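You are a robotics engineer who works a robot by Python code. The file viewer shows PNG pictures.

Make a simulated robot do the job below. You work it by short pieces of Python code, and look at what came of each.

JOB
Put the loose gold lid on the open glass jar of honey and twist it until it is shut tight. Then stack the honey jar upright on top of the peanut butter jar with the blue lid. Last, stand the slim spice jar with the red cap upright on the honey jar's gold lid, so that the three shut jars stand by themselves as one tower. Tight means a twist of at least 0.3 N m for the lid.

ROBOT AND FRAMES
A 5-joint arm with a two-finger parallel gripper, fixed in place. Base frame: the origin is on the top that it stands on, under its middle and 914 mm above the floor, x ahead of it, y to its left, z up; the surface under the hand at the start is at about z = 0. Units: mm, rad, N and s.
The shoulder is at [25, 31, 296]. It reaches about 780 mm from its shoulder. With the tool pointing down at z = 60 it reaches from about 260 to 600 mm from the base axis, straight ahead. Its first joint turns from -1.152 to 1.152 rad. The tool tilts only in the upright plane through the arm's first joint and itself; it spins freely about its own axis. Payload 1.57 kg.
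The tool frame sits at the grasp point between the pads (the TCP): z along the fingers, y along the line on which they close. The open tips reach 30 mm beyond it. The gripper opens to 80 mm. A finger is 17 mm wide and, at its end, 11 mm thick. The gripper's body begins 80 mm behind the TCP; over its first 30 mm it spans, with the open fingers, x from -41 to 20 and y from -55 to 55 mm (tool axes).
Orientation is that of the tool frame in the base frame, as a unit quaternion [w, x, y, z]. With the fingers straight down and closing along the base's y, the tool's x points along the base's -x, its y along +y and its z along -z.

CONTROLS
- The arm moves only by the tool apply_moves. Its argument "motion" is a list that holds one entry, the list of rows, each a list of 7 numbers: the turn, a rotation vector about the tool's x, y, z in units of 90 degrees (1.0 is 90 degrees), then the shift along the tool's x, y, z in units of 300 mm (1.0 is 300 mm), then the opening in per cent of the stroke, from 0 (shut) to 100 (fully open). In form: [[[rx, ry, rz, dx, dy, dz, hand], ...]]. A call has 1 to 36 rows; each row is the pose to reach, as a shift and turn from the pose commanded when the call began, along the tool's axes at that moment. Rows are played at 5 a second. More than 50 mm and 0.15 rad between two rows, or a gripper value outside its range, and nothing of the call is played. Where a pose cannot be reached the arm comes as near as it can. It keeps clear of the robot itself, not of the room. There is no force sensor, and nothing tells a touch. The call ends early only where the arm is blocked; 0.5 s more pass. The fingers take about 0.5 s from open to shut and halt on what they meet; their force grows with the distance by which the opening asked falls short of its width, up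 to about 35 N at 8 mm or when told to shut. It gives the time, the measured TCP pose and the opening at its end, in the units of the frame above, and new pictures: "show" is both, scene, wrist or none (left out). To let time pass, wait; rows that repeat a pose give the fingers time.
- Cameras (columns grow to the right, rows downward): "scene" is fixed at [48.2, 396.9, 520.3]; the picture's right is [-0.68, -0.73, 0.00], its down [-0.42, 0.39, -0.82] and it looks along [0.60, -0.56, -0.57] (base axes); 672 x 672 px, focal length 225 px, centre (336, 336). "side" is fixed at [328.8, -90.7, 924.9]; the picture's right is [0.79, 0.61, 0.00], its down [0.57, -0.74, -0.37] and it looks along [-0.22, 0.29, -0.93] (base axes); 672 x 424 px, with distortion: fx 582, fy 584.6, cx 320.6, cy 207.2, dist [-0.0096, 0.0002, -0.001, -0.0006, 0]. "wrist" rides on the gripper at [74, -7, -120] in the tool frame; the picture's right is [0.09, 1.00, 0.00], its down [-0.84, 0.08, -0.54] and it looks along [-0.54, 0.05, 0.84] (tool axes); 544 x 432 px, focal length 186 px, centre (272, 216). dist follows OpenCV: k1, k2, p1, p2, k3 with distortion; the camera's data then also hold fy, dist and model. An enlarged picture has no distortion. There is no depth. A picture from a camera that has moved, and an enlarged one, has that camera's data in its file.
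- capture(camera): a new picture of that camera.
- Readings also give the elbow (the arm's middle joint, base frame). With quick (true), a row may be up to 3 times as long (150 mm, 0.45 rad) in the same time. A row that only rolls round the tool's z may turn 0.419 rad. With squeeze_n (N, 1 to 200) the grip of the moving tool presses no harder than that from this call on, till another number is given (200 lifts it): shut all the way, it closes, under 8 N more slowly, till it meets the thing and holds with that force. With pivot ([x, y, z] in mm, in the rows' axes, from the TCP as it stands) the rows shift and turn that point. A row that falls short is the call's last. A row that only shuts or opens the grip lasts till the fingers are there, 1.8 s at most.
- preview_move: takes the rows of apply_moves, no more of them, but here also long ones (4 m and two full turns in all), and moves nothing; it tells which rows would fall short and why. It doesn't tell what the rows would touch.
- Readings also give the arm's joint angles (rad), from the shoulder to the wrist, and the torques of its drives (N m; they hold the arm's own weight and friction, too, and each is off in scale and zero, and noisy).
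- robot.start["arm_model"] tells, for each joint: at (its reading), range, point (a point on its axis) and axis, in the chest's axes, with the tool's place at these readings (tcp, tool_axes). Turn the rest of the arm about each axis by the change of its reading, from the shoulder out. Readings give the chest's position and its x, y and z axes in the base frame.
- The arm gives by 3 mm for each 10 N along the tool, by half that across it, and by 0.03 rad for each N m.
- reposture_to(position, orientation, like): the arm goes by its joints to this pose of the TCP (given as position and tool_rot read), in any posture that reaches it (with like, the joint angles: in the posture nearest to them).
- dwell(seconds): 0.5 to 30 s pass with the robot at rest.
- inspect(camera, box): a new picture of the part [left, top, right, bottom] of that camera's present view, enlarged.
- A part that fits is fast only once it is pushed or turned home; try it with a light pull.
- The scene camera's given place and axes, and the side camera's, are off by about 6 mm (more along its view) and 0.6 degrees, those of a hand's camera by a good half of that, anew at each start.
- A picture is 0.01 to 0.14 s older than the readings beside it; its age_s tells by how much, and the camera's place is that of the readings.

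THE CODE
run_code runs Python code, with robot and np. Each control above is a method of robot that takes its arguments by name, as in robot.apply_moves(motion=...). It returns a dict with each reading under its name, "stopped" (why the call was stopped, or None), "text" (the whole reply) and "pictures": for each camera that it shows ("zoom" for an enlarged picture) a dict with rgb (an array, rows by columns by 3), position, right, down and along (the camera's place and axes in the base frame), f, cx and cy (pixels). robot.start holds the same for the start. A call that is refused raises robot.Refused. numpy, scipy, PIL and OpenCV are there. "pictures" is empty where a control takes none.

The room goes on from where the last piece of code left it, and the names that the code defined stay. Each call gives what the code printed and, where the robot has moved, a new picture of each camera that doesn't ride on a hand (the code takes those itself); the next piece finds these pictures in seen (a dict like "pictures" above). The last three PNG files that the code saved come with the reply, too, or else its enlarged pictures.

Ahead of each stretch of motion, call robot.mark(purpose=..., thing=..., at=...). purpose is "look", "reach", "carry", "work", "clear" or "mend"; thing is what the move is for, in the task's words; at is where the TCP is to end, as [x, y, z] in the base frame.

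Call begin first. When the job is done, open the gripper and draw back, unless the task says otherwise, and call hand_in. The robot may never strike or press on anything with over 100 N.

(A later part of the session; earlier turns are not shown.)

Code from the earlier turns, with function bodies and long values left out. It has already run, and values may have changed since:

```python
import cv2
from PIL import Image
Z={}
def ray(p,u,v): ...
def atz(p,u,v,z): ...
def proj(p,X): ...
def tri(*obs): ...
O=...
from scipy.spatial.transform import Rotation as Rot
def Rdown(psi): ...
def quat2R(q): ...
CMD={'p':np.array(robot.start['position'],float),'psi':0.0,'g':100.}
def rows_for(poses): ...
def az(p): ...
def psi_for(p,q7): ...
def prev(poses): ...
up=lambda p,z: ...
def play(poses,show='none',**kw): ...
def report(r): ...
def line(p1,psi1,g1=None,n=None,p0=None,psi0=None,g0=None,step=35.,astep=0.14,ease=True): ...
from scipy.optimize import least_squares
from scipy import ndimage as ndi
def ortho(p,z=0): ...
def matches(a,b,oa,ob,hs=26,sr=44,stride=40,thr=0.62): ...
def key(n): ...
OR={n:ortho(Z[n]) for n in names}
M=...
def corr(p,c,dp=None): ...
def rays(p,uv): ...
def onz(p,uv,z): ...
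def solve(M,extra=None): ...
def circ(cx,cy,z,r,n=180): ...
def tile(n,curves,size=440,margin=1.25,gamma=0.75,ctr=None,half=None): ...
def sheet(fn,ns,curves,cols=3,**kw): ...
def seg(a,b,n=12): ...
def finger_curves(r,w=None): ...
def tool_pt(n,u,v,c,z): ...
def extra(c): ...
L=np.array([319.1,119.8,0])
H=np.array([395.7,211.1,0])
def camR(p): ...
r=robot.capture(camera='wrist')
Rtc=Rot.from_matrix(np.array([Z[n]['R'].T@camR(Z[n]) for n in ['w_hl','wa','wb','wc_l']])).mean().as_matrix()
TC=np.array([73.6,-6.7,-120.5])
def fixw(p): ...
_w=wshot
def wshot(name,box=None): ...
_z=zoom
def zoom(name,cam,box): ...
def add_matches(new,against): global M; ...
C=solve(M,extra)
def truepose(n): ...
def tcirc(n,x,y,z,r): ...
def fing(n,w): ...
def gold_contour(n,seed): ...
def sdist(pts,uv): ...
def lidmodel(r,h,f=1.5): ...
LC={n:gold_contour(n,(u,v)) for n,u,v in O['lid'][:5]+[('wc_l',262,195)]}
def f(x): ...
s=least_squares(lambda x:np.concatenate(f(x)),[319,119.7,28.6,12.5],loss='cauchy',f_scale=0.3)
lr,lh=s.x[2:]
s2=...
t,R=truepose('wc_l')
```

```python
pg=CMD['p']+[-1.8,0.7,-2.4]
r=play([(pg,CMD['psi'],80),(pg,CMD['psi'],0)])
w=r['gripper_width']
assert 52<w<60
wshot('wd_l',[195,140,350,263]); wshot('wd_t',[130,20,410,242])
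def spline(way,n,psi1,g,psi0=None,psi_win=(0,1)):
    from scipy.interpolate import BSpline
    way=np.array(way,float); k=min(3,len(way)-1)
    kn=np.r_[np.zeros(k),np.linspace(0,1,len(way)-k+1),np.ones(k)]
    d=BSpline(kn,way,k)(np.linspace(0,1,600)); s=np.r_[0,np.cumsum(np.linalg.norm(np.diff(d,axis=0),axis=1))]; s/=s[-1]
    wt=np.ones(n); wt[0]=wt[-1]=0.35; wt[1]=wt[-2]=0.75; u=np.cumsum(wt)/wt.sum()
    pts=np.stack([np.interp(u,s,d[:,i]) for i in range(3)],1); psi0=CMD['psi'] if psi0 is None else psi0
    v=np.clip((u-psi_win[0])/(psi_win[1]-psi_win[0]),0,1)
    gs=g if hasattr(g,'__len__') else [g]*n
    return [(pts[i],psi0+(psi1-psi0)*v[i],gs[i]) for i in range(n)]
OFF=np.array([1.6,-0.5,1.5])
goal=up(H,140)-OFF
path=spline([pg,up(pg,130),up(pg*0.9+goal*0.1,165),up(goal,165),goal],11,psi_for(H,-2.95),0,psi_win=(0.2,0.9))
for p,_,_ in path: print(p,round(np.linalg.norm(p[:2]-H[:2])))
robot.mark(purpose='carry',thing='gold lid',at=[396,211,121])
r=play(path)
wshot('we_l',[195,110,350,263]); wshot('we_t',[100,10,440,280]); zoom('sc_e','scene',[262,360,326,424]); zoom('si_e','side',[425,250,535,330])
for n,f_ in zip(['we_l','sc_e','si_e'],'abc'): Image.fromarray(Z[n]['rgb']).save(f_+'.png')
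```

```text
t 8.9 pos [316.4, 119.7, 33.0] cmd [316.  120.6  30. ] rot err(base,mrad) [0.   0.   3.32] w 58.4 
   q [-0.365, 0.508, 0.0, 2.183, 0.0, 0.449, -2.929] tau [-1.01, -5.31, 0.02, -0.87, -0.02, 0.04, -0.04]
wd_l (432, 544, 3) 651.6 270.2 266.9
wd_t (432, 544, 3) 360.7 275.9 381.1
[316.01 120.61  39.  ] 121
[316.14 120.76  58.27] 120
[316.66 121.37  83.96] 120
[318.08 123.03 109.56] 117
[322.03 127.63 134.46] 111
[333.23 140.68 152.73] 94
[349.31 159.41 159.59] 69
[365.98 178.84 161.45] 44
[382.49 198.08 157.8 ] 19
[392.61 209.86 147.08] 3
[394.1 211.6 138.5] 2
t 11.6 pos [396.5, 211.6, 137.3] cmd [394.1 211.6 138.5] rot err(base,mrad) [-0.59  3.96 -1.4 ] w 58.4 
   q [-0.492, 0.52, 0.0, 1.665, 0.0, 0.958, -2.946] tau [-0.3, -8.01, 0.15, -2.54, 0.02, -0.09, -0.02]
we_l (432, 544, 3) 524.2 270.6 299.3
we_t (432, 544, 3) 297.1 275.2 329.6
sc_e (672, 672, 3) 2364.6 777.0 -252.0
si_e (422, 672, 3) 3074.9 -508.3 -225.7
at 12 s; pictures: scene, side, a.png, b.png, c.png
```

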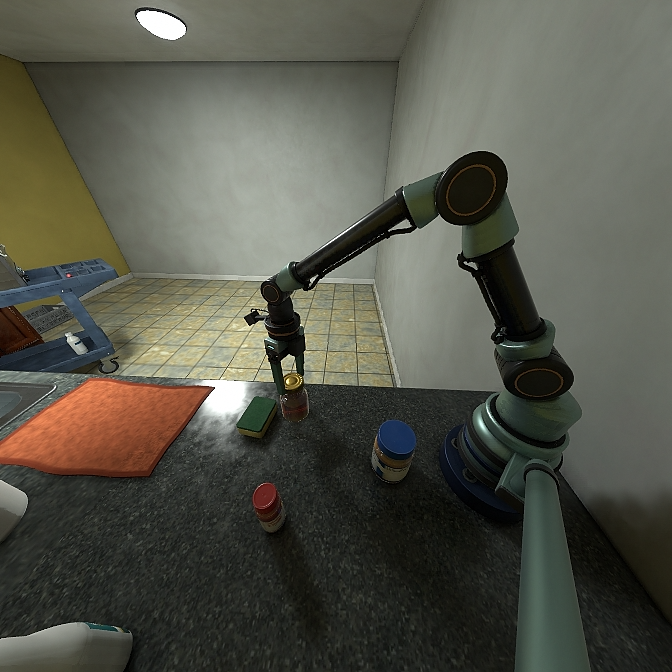

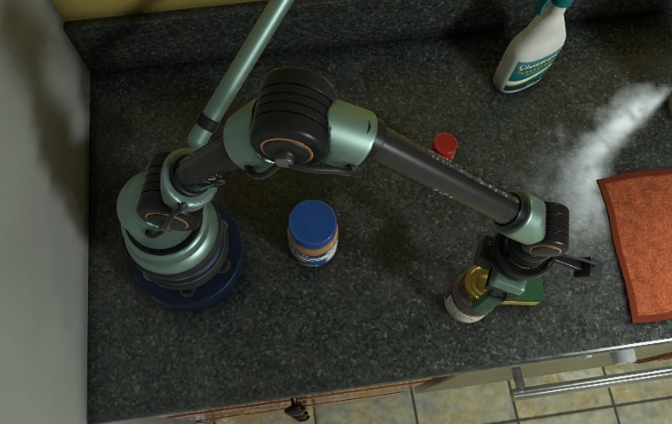

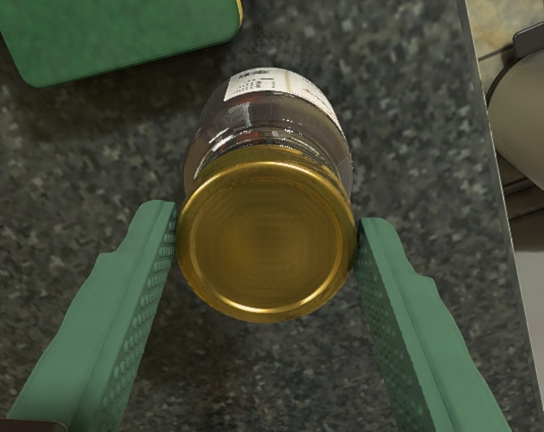

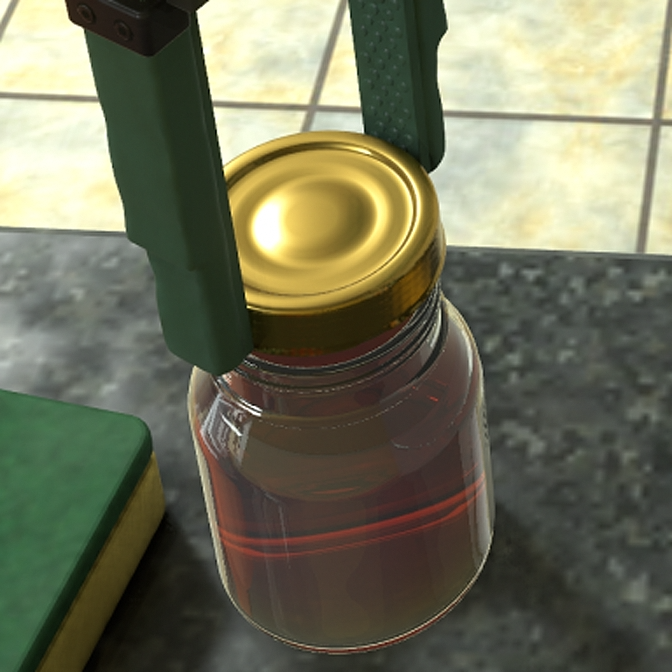

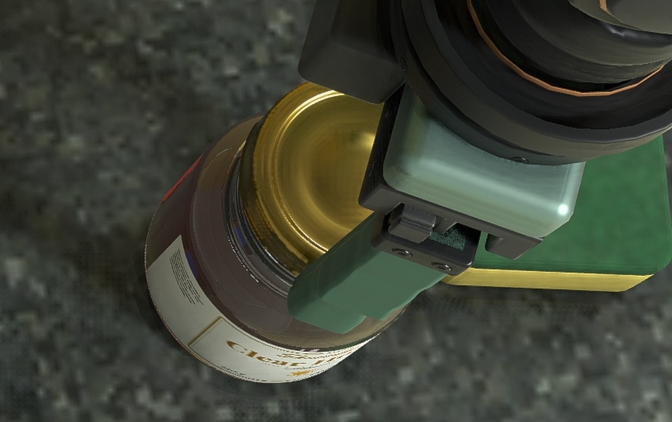

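```python
add_matches(['wd_t','we_t','we_l'],['z1','z2','w_hl','wa_hl','wb_t','wc_t','sc_t1'])
C=solve(M,extra)
for n in ['wd_l','we_l']: print(n,'true',truepose(n)[0],'cam-derived',Z[n]['tcp'],'read',Z[n]['read'],'cmd',Z[n]['cmd'])
for k,o in O.items():
    X,res=tri(*[(corr(Z[n],C),u,v) for n,u,v in o]); print(k,X,np.array(res))
lr,lh=29.1,13.2
def fit_inhand(n,seed,fixz=None):
    c=gold_contour(n,seed); q=corr(Z[n],C); t,R=truepose(n); mm=160/q['f']
    def X(x): return (lidmodel(lr,lh)*[1,1,-1]+x[:3])@R.T+t
    s=least_squares(lambda x:sdist(c,proj(q,X(x)))*mm,[0,0,32.],loss='cauchy',f_scale=0.2); print(n,'lid bottom centre in tool',s.x,np.median(abs(s.fun)),'world',R@s.x+t); return s.x,R@s.x+t
fit_inhand('wc_l',(262,195));fit_inhand('wd_l',(262,195)); xe,we=fit_inhand('we_l',(267,240))
sheet('a.png',['we_l','sc_e','si_e'],[circ(*we[:2],we[2]+lh-.5,lr-.4),circ(*we[:2],we[2]+.3,lr),circ(395.8,211.1,94.8,26.3),circ(395.8,211.1,6,34.5),circ(395.8,211.1,62,34.5)],size=640,cols=2,margin=1.1)
```

```text
wd_t z1 23; wd_t z2 31; wd_t w_hl 19; wd_t wa_hl 24; wd_t wb_t 31; wd_t wc_t 44; wd_t sc_t1 14; we_t z1 35; we_t z2 38; we_t w_hl 31; we_t wa_hl 30; we_t wb_t 14; we_t wc_t 18; we_t sc_t1 57; we_l z1 22; we_l z2 36; we_l w_hl 27; we_l wa_hl 25; we_l wb_t 14; we_l wc_t 18; we_l sc_t1 38; 
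rms mm 0.24275007620384198
scene [-1.06 -3.14 -5.94] [-11.29   5.07   5.68] +- [0.91 0.94 1.17]
side [-0.54  2.74 -4.11] [-2.43 -6.81 -4.68] +- [1.21 0.94 1.95]
wrist [ 1.72  0.93 -6.35] [-5.26 -1.55  6.77] +- [0.47 0.32 0.87]
(np.float64(194.3), np.float64(244.1), np.float64(419.1)) [-0.36 -0.34 -0.2 ] [0.04 1.96 0.8 ] +- [0.63 0.56 0.61]
(np.float64(277.0), np.float64(163.2), np.float64(256.2)) [ 0.17  0.88 -0.44] [ 2.52  0.13 -3.49] +- [0.41 0.55 0.43]
(np.float64(315.2), np.float64(120.3), np.float64(102.3)) [-0.43  0.33 -1.43] [ 0.19 -1.16 -1.62] +- [0.37 0.41 0.46]
(np.float64(317.8), np.float64(121.7), np.float64(33.5)) [-0.02 -0.68  0.16] [-0.61  0.1   0.18] +- [0.37 0.41 0.54]
(np.float64(319.5), np.float64(119.9), np.float64(32.9)) [ 0.12 -0.42  1.87] [-0.09 -0.47  1.47] +- [0.37 0.41 0.54]
(np.float64(395.9), np.float64(211.9), np.float64(137.8)) [0.62 0.35 0.88] [-0.1   1.95  0.5 ] +- [0.45 0.47 0.44]
zt 0.05535859840526154
wd_l true [317.78 121.02  33.66] cam-derived [317.8 121.7  33.5] read [316.4 119.7  33. ] cmd [316.  120.6  30. ]
we_l true [396.52 212.25 138.68] cam-derived [395.9 211.9 137.8] read [396.5 211.6 137.3] cmd [394.1 211.6 138.5]
lid [318.68 119.65  11.38] [1.15 0.64 0.77 1.19 1.15 0.42]
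honey [395.72 211.22  93.77] [1.   0.27 0.42 1.12]
pb [143.96 138.33 109.49] [1.39 0.32 0.66 1.64]
sp [229.12 373.51 101.79] [0.13 0.38 0.68 0.41]
wc_l lid bottom centre in tool [-1.09 -1.1  33.67] 0.17822041744514486 world [318.39 120.41   1.1 ]
wd_l lid bottom centre in tool [-0.93 -0.12 32.29] 0.137162609577825 world [316.95 121.04   1.37]
we_l lid bottom centre in tool [-1.48 -0.23 33.99] 0.18976975656051506 world [395.   211.99 104.69]
at 12 s; pictures: a.png
```

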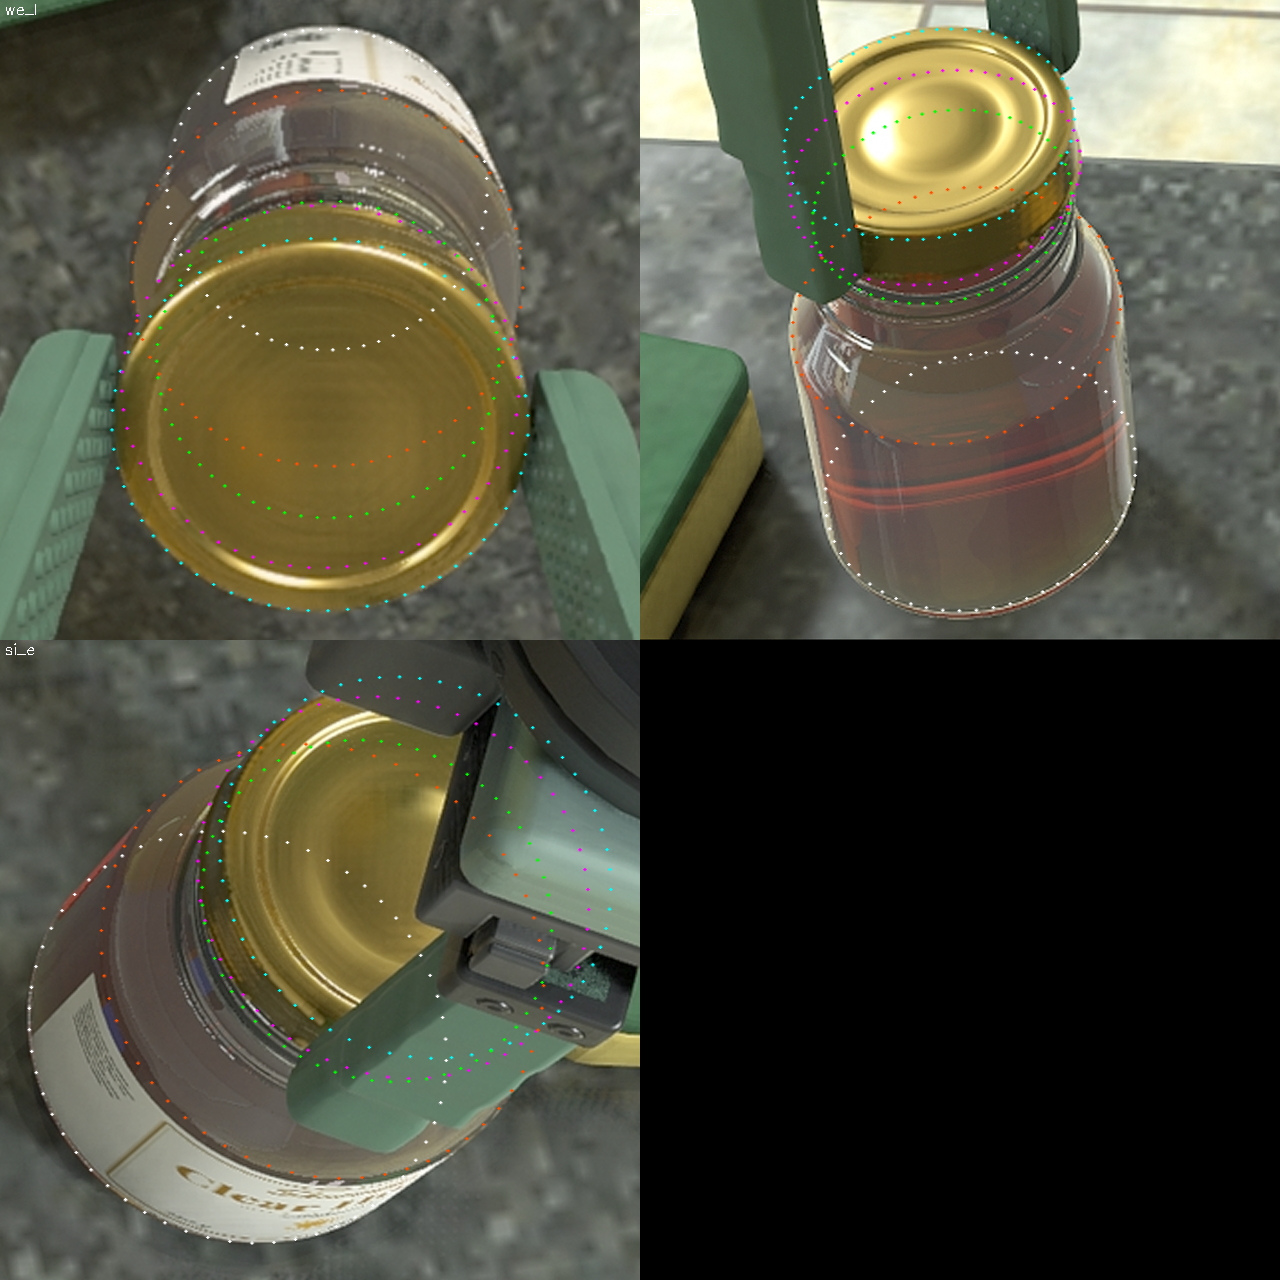

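```python
p1=CMD['p']+[0.3,-0.6,0]; 
r=play([(up(p1,z),CMD['psi'],0) for z in (134,129,124.5,121,119)])
def look(tag):
    wshot('w'+tag+'_l',[195,110,350,263]); wshot('w'+tag+'_t',[100,10,440,280]); zoom('sc_'+tag,'scene',[262,360,326,424]); zoom('si_'+tag,'side',[425,250,535,330])
    for n,f_ in zip(['w'+tag+'_l','sc_'+tag,'si_'+tag],'abc'): Image.fromarray(Z[n]['rgb']).save(f_+'.png')
    print('cam-derived tcp',Z['w'+tag+'_l']['tcp'])
look('f')
fit_inhand('wf_l',(267,240))
```

```text
t 12.9 pos [396.6, 210.8, 123.2] cmd [394.4 211.  119. ] rot err(base,mrad) [-0.59  3.96 -1.4 ] w 58.4 
   q [-0.489, 0.555, 0.0, 1.67, 0.0, 0.92, -2.95] tau [0.2, -4.05, 0.03, -1.45, 0.02, -0.16, -0.06]
wf_l (432, 544, 3) 524.2 270.6 299.3
wf_t (432, 544, 3) 297.1 275.2 329.6
sc_f (672, 672, 3) 2364.6 777.0 -252.0
si_f (422, 672, 3) 3074.9 -508.3 -225.7
cam-derived tcp [396.8 210.1 122.5]
wf_l lid bottom centre in tool [-2.03 -0.04 35.55] 0.2409944468944809 world [394.76 209.49  86.95]
at 13 s; pictures: scene, side, a.png, b.png, c.png
```

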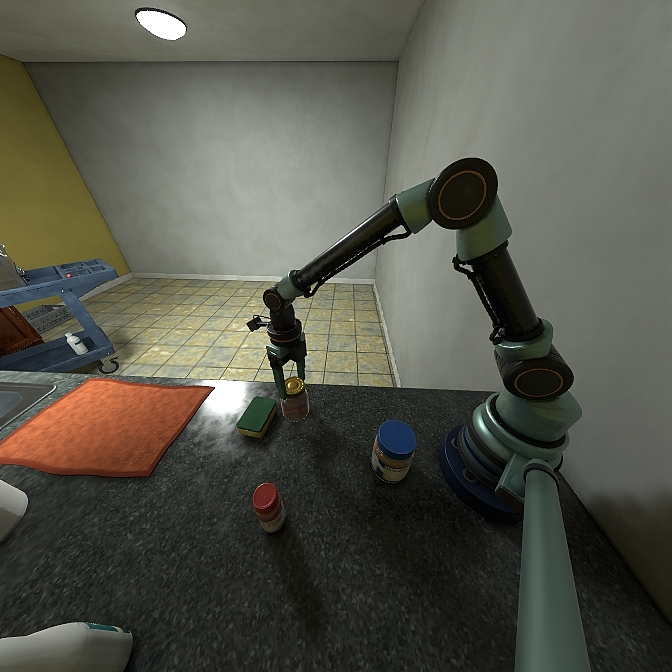

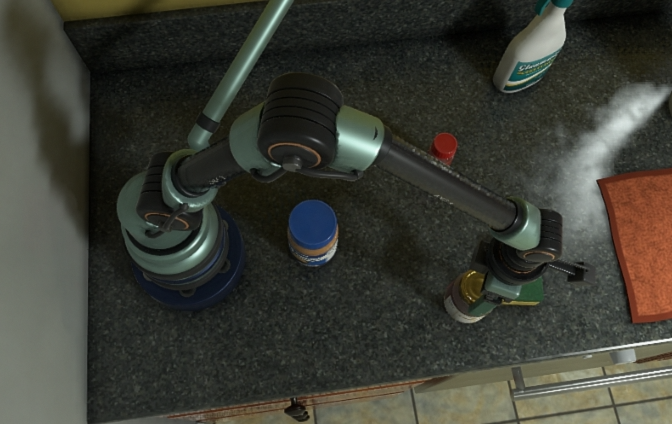

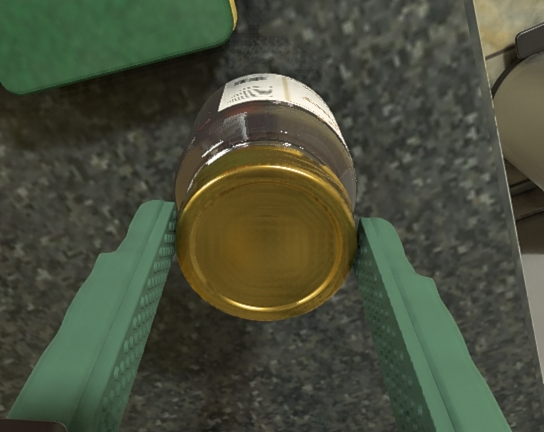

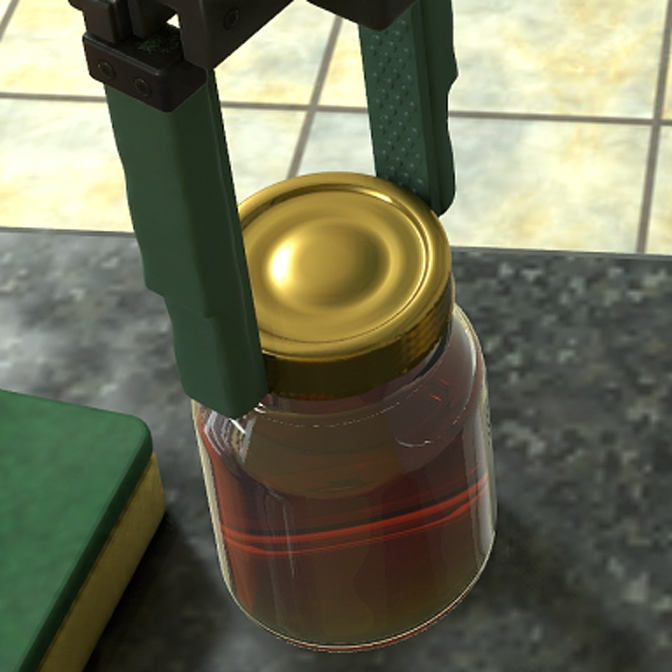

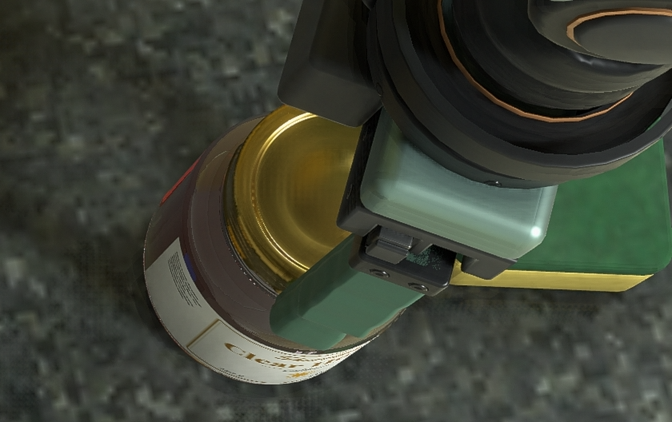

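```python
add_matches(['wf_t'],['z1','z2','w_hl','wa_hl','we_t','sc_t1'])
C=solve(M,extra)
print('true',truepose('wf_l')[0])
ts=[]
for n in ['wc_l','wd_l','we_l','wf_l']:
    t,R=truepose(n); ts.append(tile(n,[(circ(-1.2,0,33-lh+.5,lr-.4))@R.T+t,(circ(-1.2,0,33,lr))@R.T+t],size=600,margin=1.15))
Image.fromarray(np.vstack([np.hstack(ts[:2]),np.hstack(ts[2:])])).save('a.png')
zoom('sc_f2','scene',[276,368,312,404])
ts=[tile('sc_e',[circ(395.4,211.6,105.3+lh-.5,lr-.4),circ(395.4,211.6,105.3,lr)],size=600),tile('sc_f',[circ(395.6,211.2,89.5+lh-.5,lr-.4),circ(395.6,211.2,89.5,lr)],size=600),
tile('si_e',[circ(395.4,211.6,105.3+lh-.5,lr-.4),circ(395.4,211.6,105.3,lr)],size=600),tile('si_f',[circ(395.6,211.2,89.5+lh-.5,lr-.4),circ(395.6,211.2,89.5,lr)],size=600)]
Image.fromarray(np.vstack([np.hstack(ts[:2]),np.hstack(ts[2:])])).save('b.png')
```

```text
wf_t z1 30; wf_t z2 40; wf_t w_hl 35; wf_t wa_hl 31; wf_t we_t 221; wf_t sc_t1 60; 
rms mm 0.24809432685938868
scene [-0.82 -3.14 -6.18] [-11.37   5.12   5.2 ] +- [0.87 0.92 1.21]
side [-0.58  2.79 -4.48] [-2.48 -6.73 -5.12] +- [1.18 0.93 2.01]
wrist [ 1.65  0.94 -6.29] [-5.27 -1.39  7.05] +- [0.45 0.3  0.86]
(np.float64(194.3), np.float64(244.1), np.float64(419.1)) [-0.27 -0.39 -0.36] [0.04 1.88 0.62] +- [0.6  0.55 0.64]
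(np.float64(277.0), np.float64(163.2), np.float64(256.2)) [ 0.17  0.8  -0.54] [ 2.67  0.15 -3.69] +- [0.39 0.52 0.42]
(np.float64(315.2), np.float64(120.3), np.float64(102.3)) [-0.44  0.27 -1.47] [ 0.18 -1.   -1.81] +- [0.34 0.37 0.41]
(np.float64(317.8), np.float64(121.7), np.float64(33.5)) [-0.03 -0.75  0.14] [-0.61  0.15  0.01] +- [0.34 0.38 0.48]
(np.float64(319.5), np.float64(119.9), np.float64(32.9)) [ 0.11 -0.49  1.85] [-0.11 -0.39  1.29] +- [0.34 0.37 0.48]
(np.float64(395.9), np.float64(211.9), np.float64(137.8)) [0.62 0.2  0.8 ] [-0.17  2.17  0.35] +- [0.38 0.4  0.39]
(np.float64(396.8), np.float64(210.1), np.float64(122.5)) [-0.05  0.32  0.26] [ 0.18 -0.37  0.59] +- [0.38 0.4  0.39]
zt 0.025221355863915454
true [396.75 210.42 122.76]
sc_f2 (672, 672, 3) 3603.2 1008.0 -464.0
at 13 s; pictures: a.png, sc_f2.png, b.png
```

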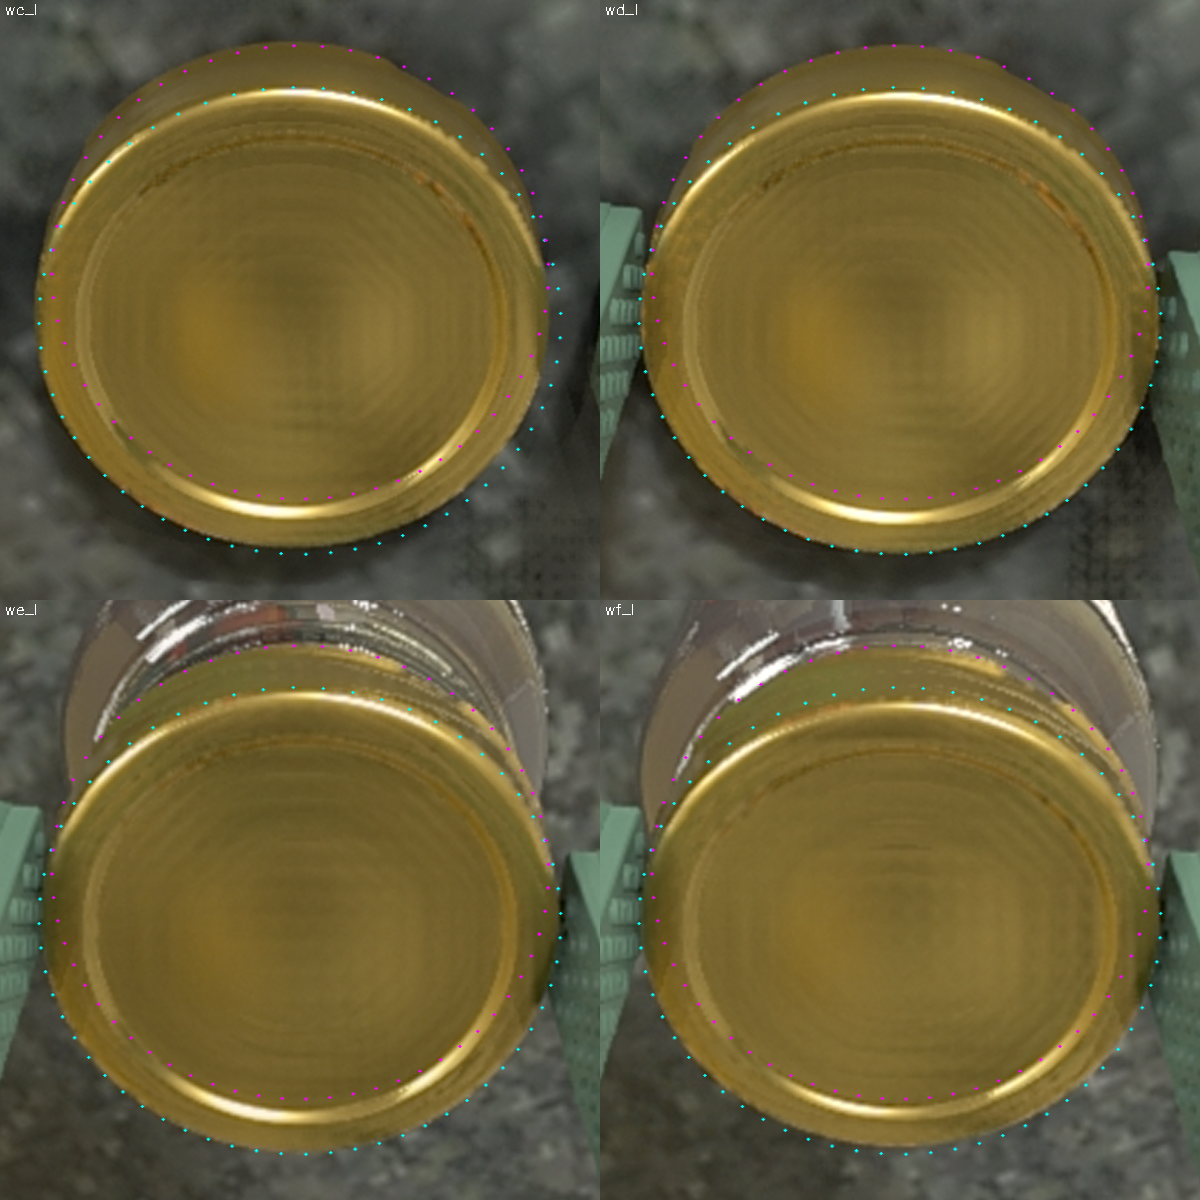

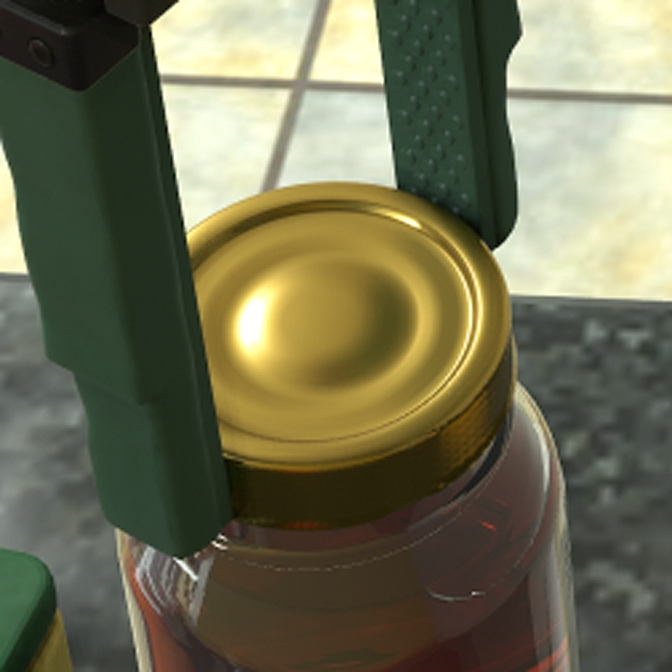

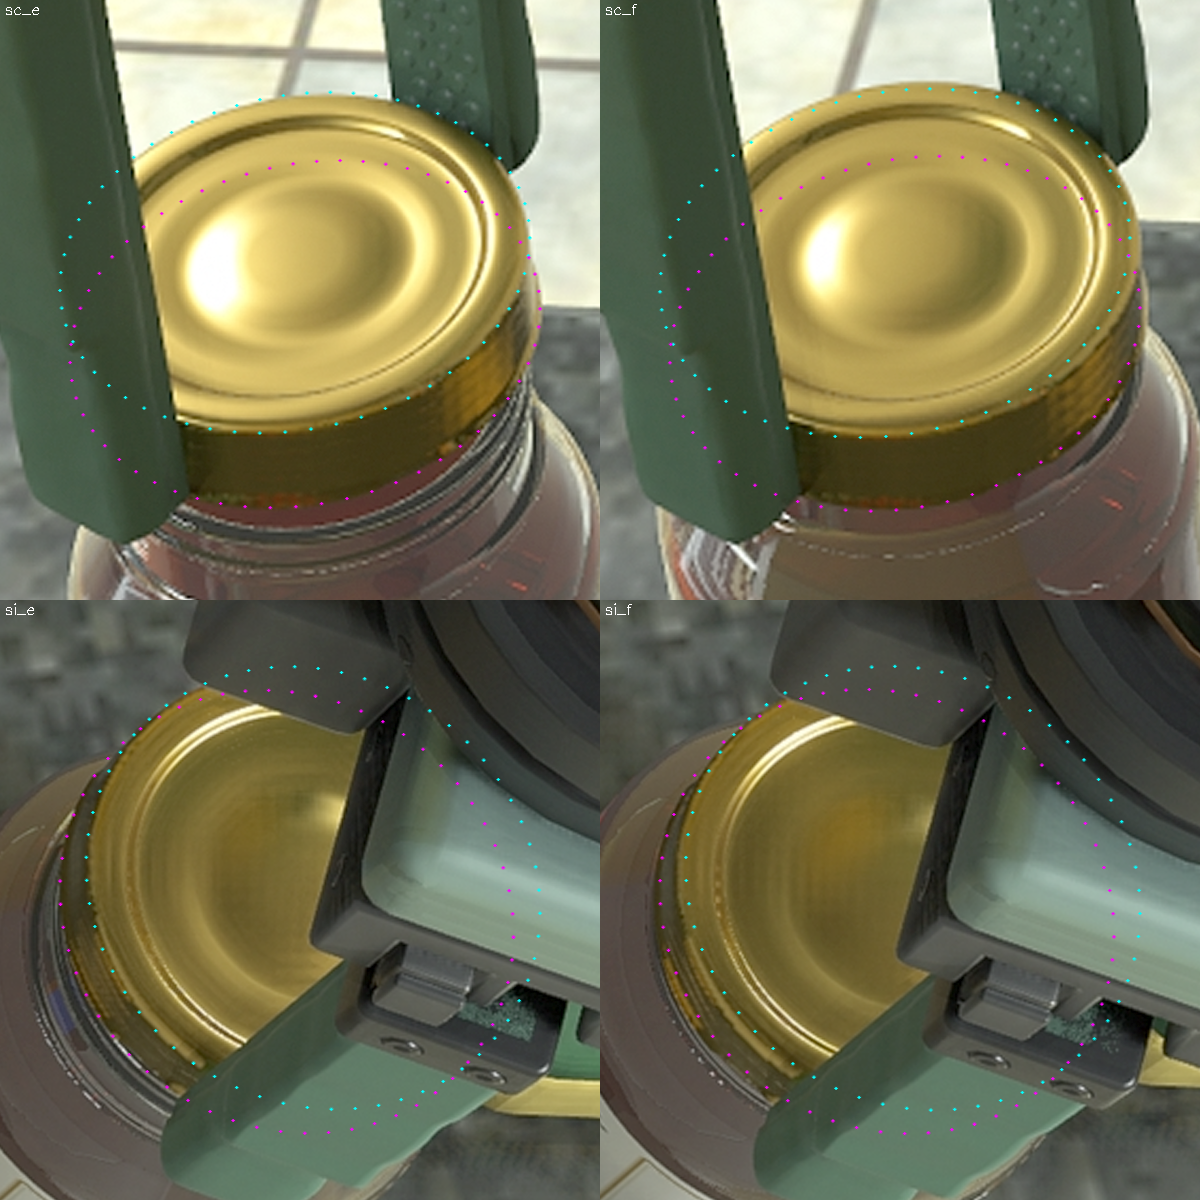

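```python
def shift(a,b,box):
    A=cv2.cvtColor(Z[a]['rgb'],cv2.COLOR_RGB2GRAY).astype(np.float32);B=cv2.cvtColor(Z[b]['rgb'],cv2.COLOR_RGB2GRAY).astype(np.float32)
    x0,y0,x1,y1=box; cc=cv2.matchTemplate(B[y0-8:y1+8,x0-8:x1+8],A[y0:y1,x0:x1],cv2.TM_CCOEFF_NORMED); i,j=np.unravel_index(cc.argmax(),cc.shape)
    di=0.5*(cc[i-1,j]-cc[i+1,j])/(cc[i-1,j]-2*cc[i,j]+cc[i+1,j]); dj=0.5*(cc[i,j-1]-cc[i,j+1])/(cc[i,j-1]-2*cc[i,j]+cc[i,j+1])
    return j+dj-8,i+di-8,cc.max()
print(shift('si_e','si_f',(140,240,260,380)),shift('sc_e','sc_f',(210,560,500,660)))
hx,hy=395.8,211.2
ts=[tile(n,[circ(hx,hy,94.5,26.3,12),circ(hx,hy,80,27.5,12)],size=620,margin=1.25,gamma=0.7) for n in ['z1','z2','wa_hl','wb_h']]
Image.fromarray(np.vstack([np.hstack(ts[:2]),np.hstack(ts[2:])])).save('a.png')
sheet('b.png',['wf_l','we_l'],[circ(hx,hy,6,34.5),circ(hx,hy,62,34.5),circ(hx,hy,68,34.5)],cols=2,size=660,margin=1.1)
```

```text
(np.float64(-2.117884986102581), np.float64(2.282816857099533), np.float32(0.9625461)) (np.float64(2.51014706492424), np.float64(-1.7952575832605362), np.float32(0.88820666))
at 13 s; pictures: a.png, b.png
```

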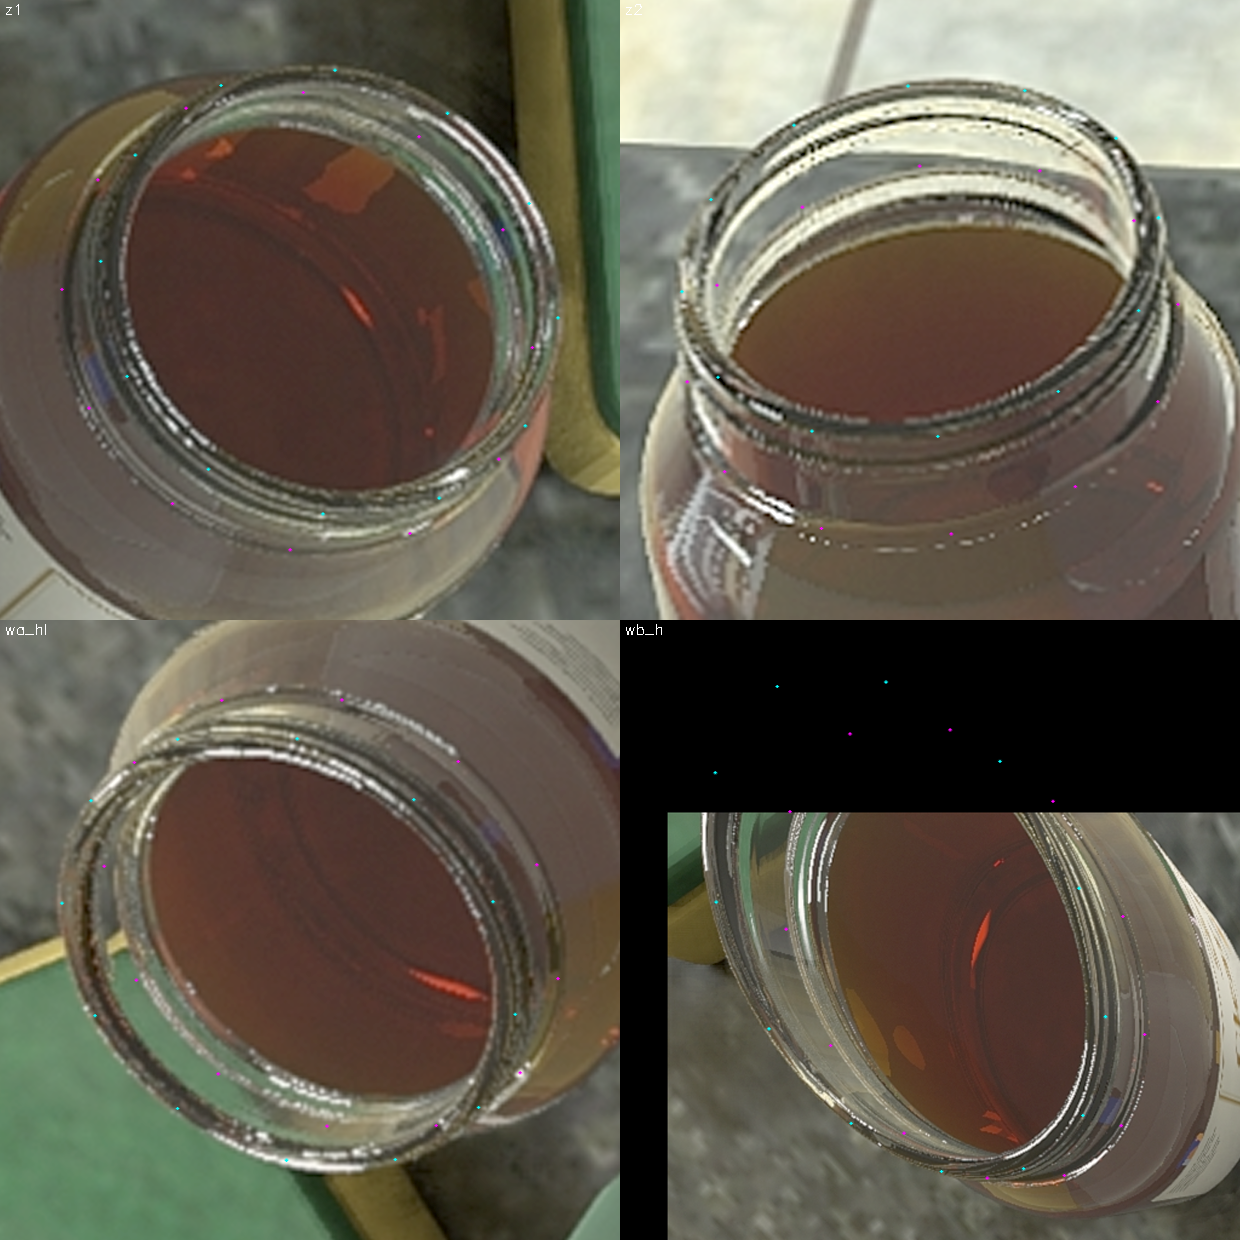

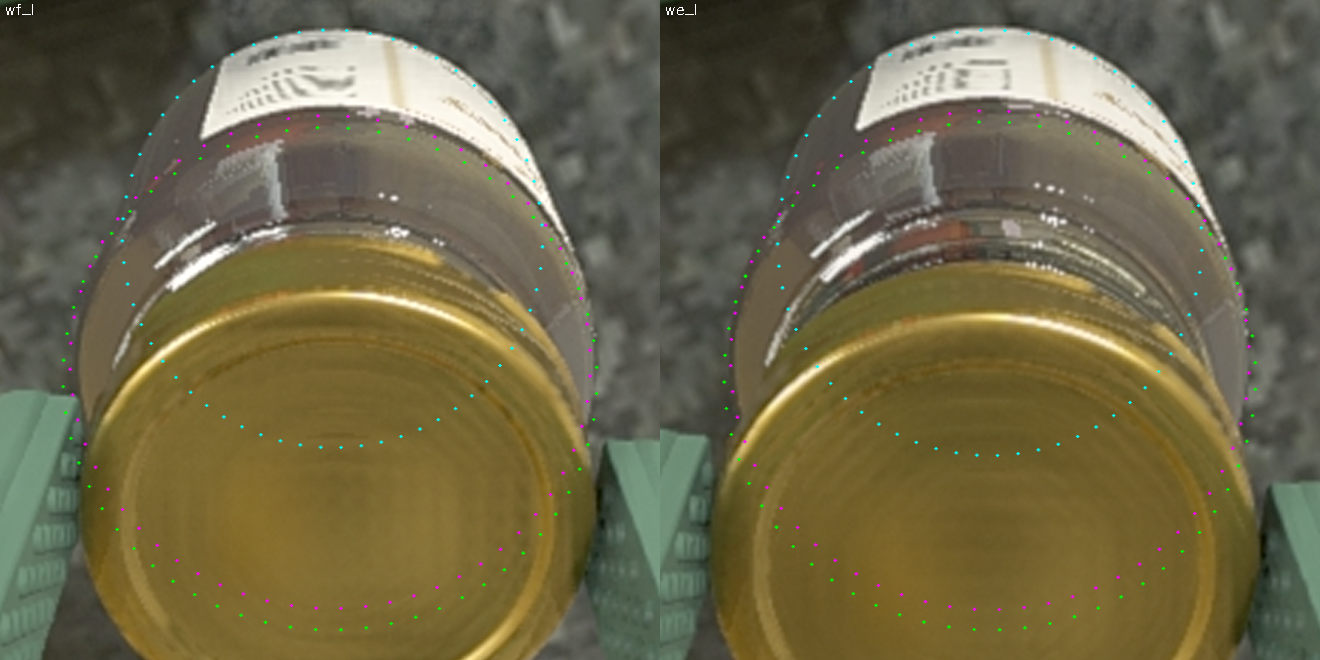

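```python
EX=1.1
def xhat(psi): return Rdown(psi)[:,0]
ctr=CMD['p']-EX*xhat(CMD['psi'])
def twist(dpsi,z1,astep=0.14,n=None):
    z0=CMD['p'][2]; p0=CMD['psi']; n=n or int(np.ceil(abs(dpsi)/astep))
    return [(up(ctr+EX*xhat(p0+dpsi*s),z0+(z1-z0)*s),p0+dpsi*s,0) for s in np.arange(1,n+1)/n]
robot.mark(purpose='work',thing='gold lid',at=[396,210,118])
r=play(twist(0.8,118.7))
look('g')
def lidtile(n,size=600):
    t,R=truepose(n); return tile(n,[(circ(-1.2,0,33-lh+.5,lr-.4))@R.T+t,(circ(-1.2,0,33,lr))@R.T+t],size=size,margin=1.15)
Image.fromarray(np.hstack([lidtile('wf_l'),lidtile('wg_l')])).save('a.png')
print(shift('si_f','si_g',(140,240,260,380)))
```

```text
t 14.4 pos [396.3, 210.6, 123.2] cmd [394.31 210.15 118.7 ] rot err(base,mrad) [0.99 3.87 0.41] w 58.4 
   q [-0.489, 0.553, 0.0, 1.674, 0.0, 0.918, -2.152] tau [-1.26, -4.52, 0.21, -0.84, -0.01, 0.1, 0.0]
wg_l (432, 544, 3) 524.2 270.6 299.3
wg_t (432, 544, 3) 297.1 275.2 329.6
sc_g (672, 672, 3) 2364.6 777.0 -252.0
si_g (422, 672, 3) 3074.9 -508.3 -225.7
cam-derived tcp [395.8 210.7 122.7]
(np.float64(0.059281978756189346), np.float64(-0.8213204890489578), np.float32(0.93215615))
at 14 s; pictures: scene, side, b.png, c.png, a.png
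```

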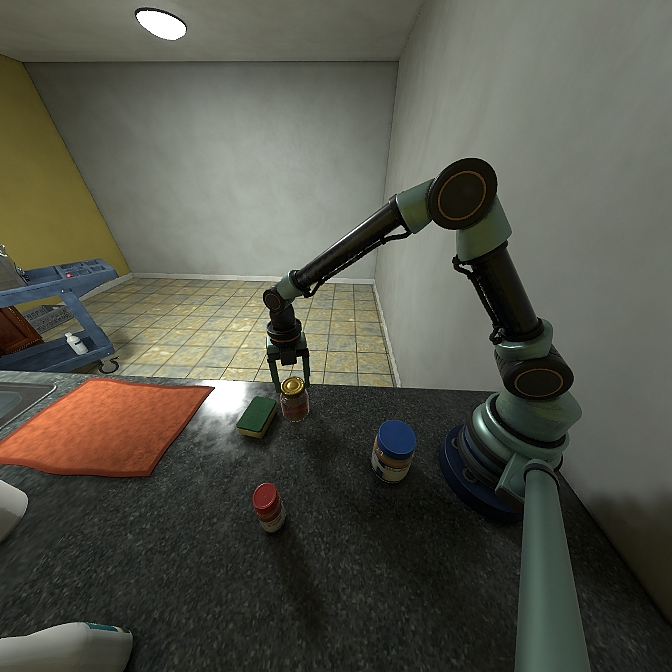

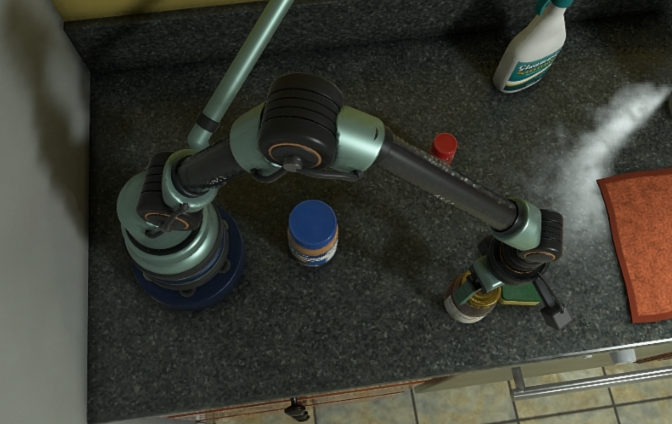

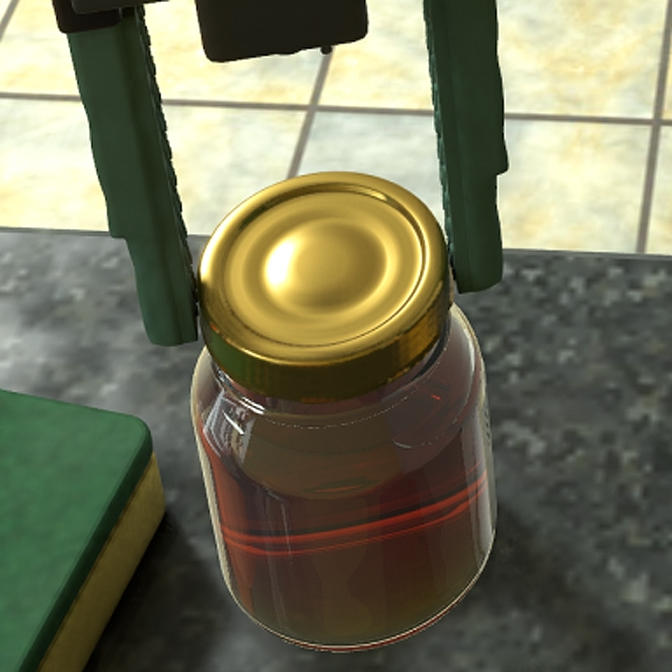

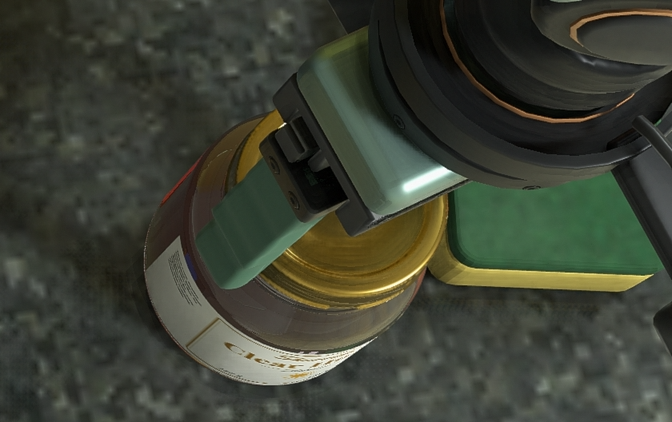

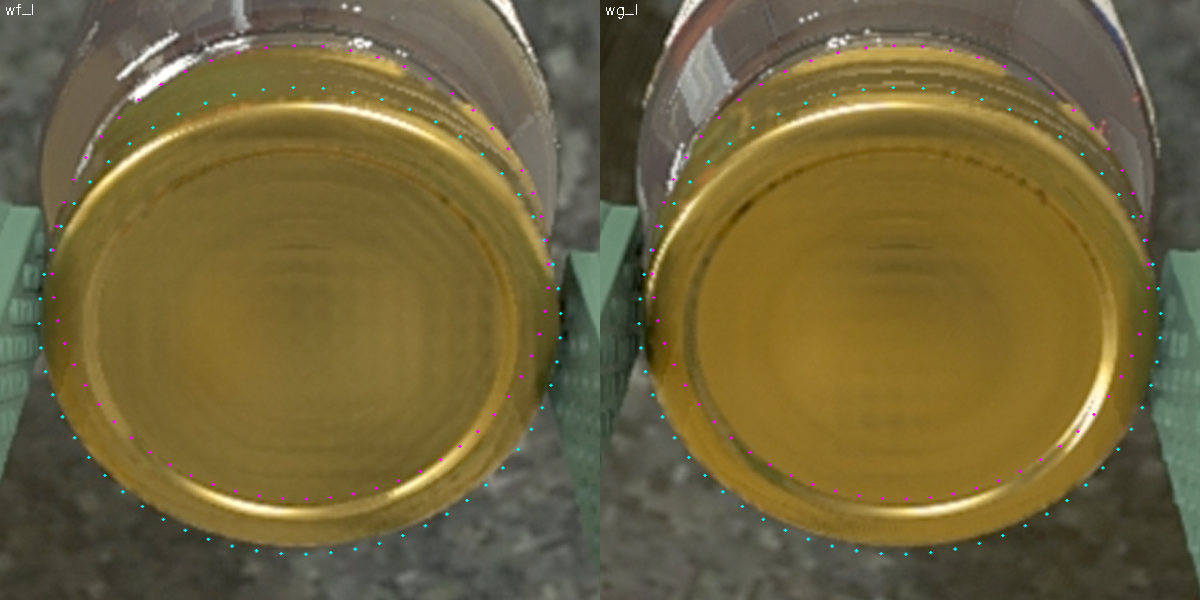

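```python
add_matches(['wg_t'],['z1','z2','w_hl','wa_hl','we_t','wf_t','sc_t1'])
def local_pose(n,refs,C):
    p=Z[n]; k=key(n); ms=[m for m in M if (m[0]==n and m[2] in refs)]
    Bs=np.array([onz(corr(Z[m[2]],C),m[3],C['zt'])[0] for m in ms]); U=np.array([m[1] for m in ms])
    def f(x):
        c=dict(C); c[k]=x*[1,1,1,1e-3,1e-3,1e-3]; return np.r_[((onz(corr(p,c),U,C['zt'])-Bs)[:,:2]/0.4).ravel(),x/[1,1,1,3,3,3]]
    s=least_squares(f,np.zeros(6),loss='soft_l1'); C[k]=s.x*[1,1,1,1e-3,1e-3,1e-3]
    t,R=truepose(n); print(n,'true',t,'tilt mrad',Rot.from_matrix(R@Rdown(p['psi']).T).as_rotvec()*1000,'n',len(ms)); return t
REFS=['z1','z2','w_hl','wa_hl','we_t','wf_t','sc_t1']
local_pose('wg_t',REFS,C); t,R=truepose('wf_t'); print(t,Rot.from_matrix(R@Rdown(Z['wf_t']['psi']).T).as_rotvec()*1000)
t,R=truepose('we_t'); print(t,Rot.from_matrix(R@Rdown(Z['we_t']['psi']).T).as_rotvec()*1000)
ts=[tile(n,[circ(395.7,210.3,89.7+lh-.5,lr-.4),circ(395.7,210.3,89.7,lr)],size=600) for n in ['sc_f','sc_g','si_f','si_g']]
Image.fromarray(np.vstack([np.hstack(ts[:2]),np.hstack(ts[2:])])).save('b.png')
```

```text
wg_t z1 35; wg_t z2 48; wg_t w_hl 35; wg_t wa_hl 27; wg_t we_t 135; wg_t wf_t 124; wg_t sc_t1 52; 
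wg_t true [396.71 209.96 122.65] tilt mrad [-1.67  3.7   6.93] n 456
[396.75 210.42 122.76] [-1.54  1.79 -1.21]
[396.52 212.1  138.6 ] [-1.22  1.06 -0.7 ]
at 14 s; pictures: b.png
```

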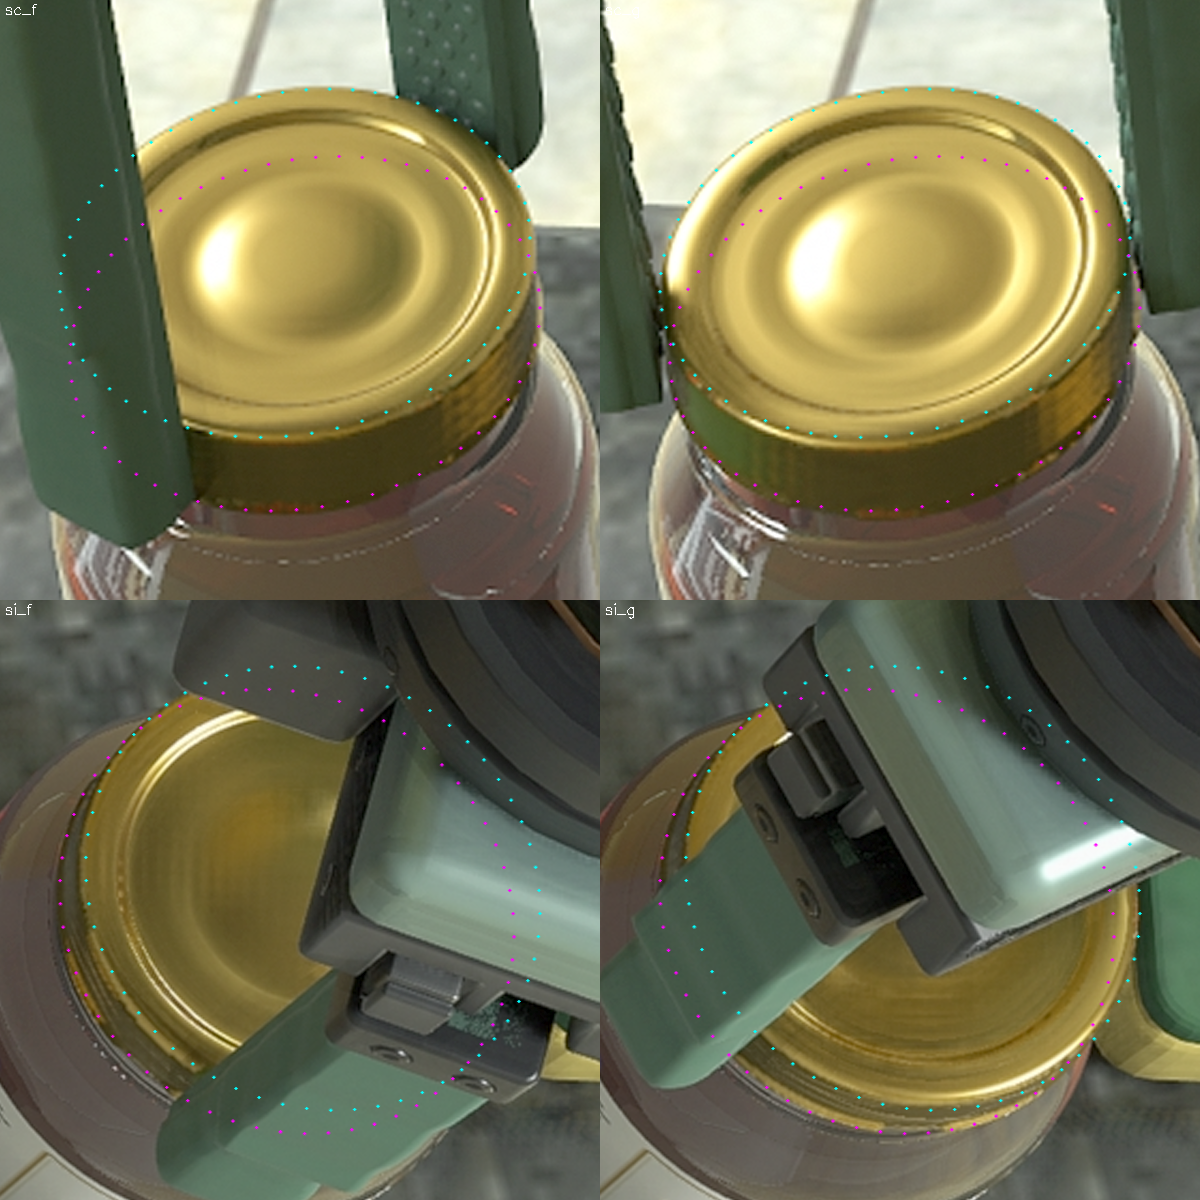

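```python
r=play(twist(1.6,118.0))
look('h')
add_matches(['wh_t'],REFS+['wg_t']); local_pose('wh_t',REFS+['wg_t'],C)
Image.fromarray(np.hstack([lidtile('wg_l'),lidtile('wh_l')])).save('a.png')
print(shift('si_g','si_h',(140,240,260,380)))
```

```text
t 17.1 pos [395.9, 210.9, 121.5] cmd [392.79 209.73 118.  ] rot err(base,mrad) [ 2.98 -5.21  5.41] w 58.4 
   q [-0.49, 0.541, 0.0, 1.693, 0.0, 0.899, -0.559] tau [0.5, -3.38, 0.03, -0.7, -0.01, -0.22, -0.02]
wh_l (432, 544, 3) 524.2 270.6 299.3
wh_t (432, 544, 3) 297.1 275.2 329.6
sc_h (672, 672, 3) 2364.6 777.0 -252.0
si_h (422, 672, 3) 3074.9 -508.3 -225.7
cam-derived tcp [394.3 210.9 122.5]
wh_t z1 53; wh_t z2 57; wh_t w_hl 62; wh_t wa_hl 55; wh_t we_t 89; wh_t wf_t 96; wh_t sc_t1 64; wh_t wg_t 93; 
wh_t true [394.9  209.87 122.47] tilt mrad [ 2.99 -3.78 18.25] n 569
(np.float64(-0.031073955819010735), np.float64(-0.04087970405817032), np.float32(0.9148103))
at 17 s; pictures: scene, side, b.png, c.png, a.png
```

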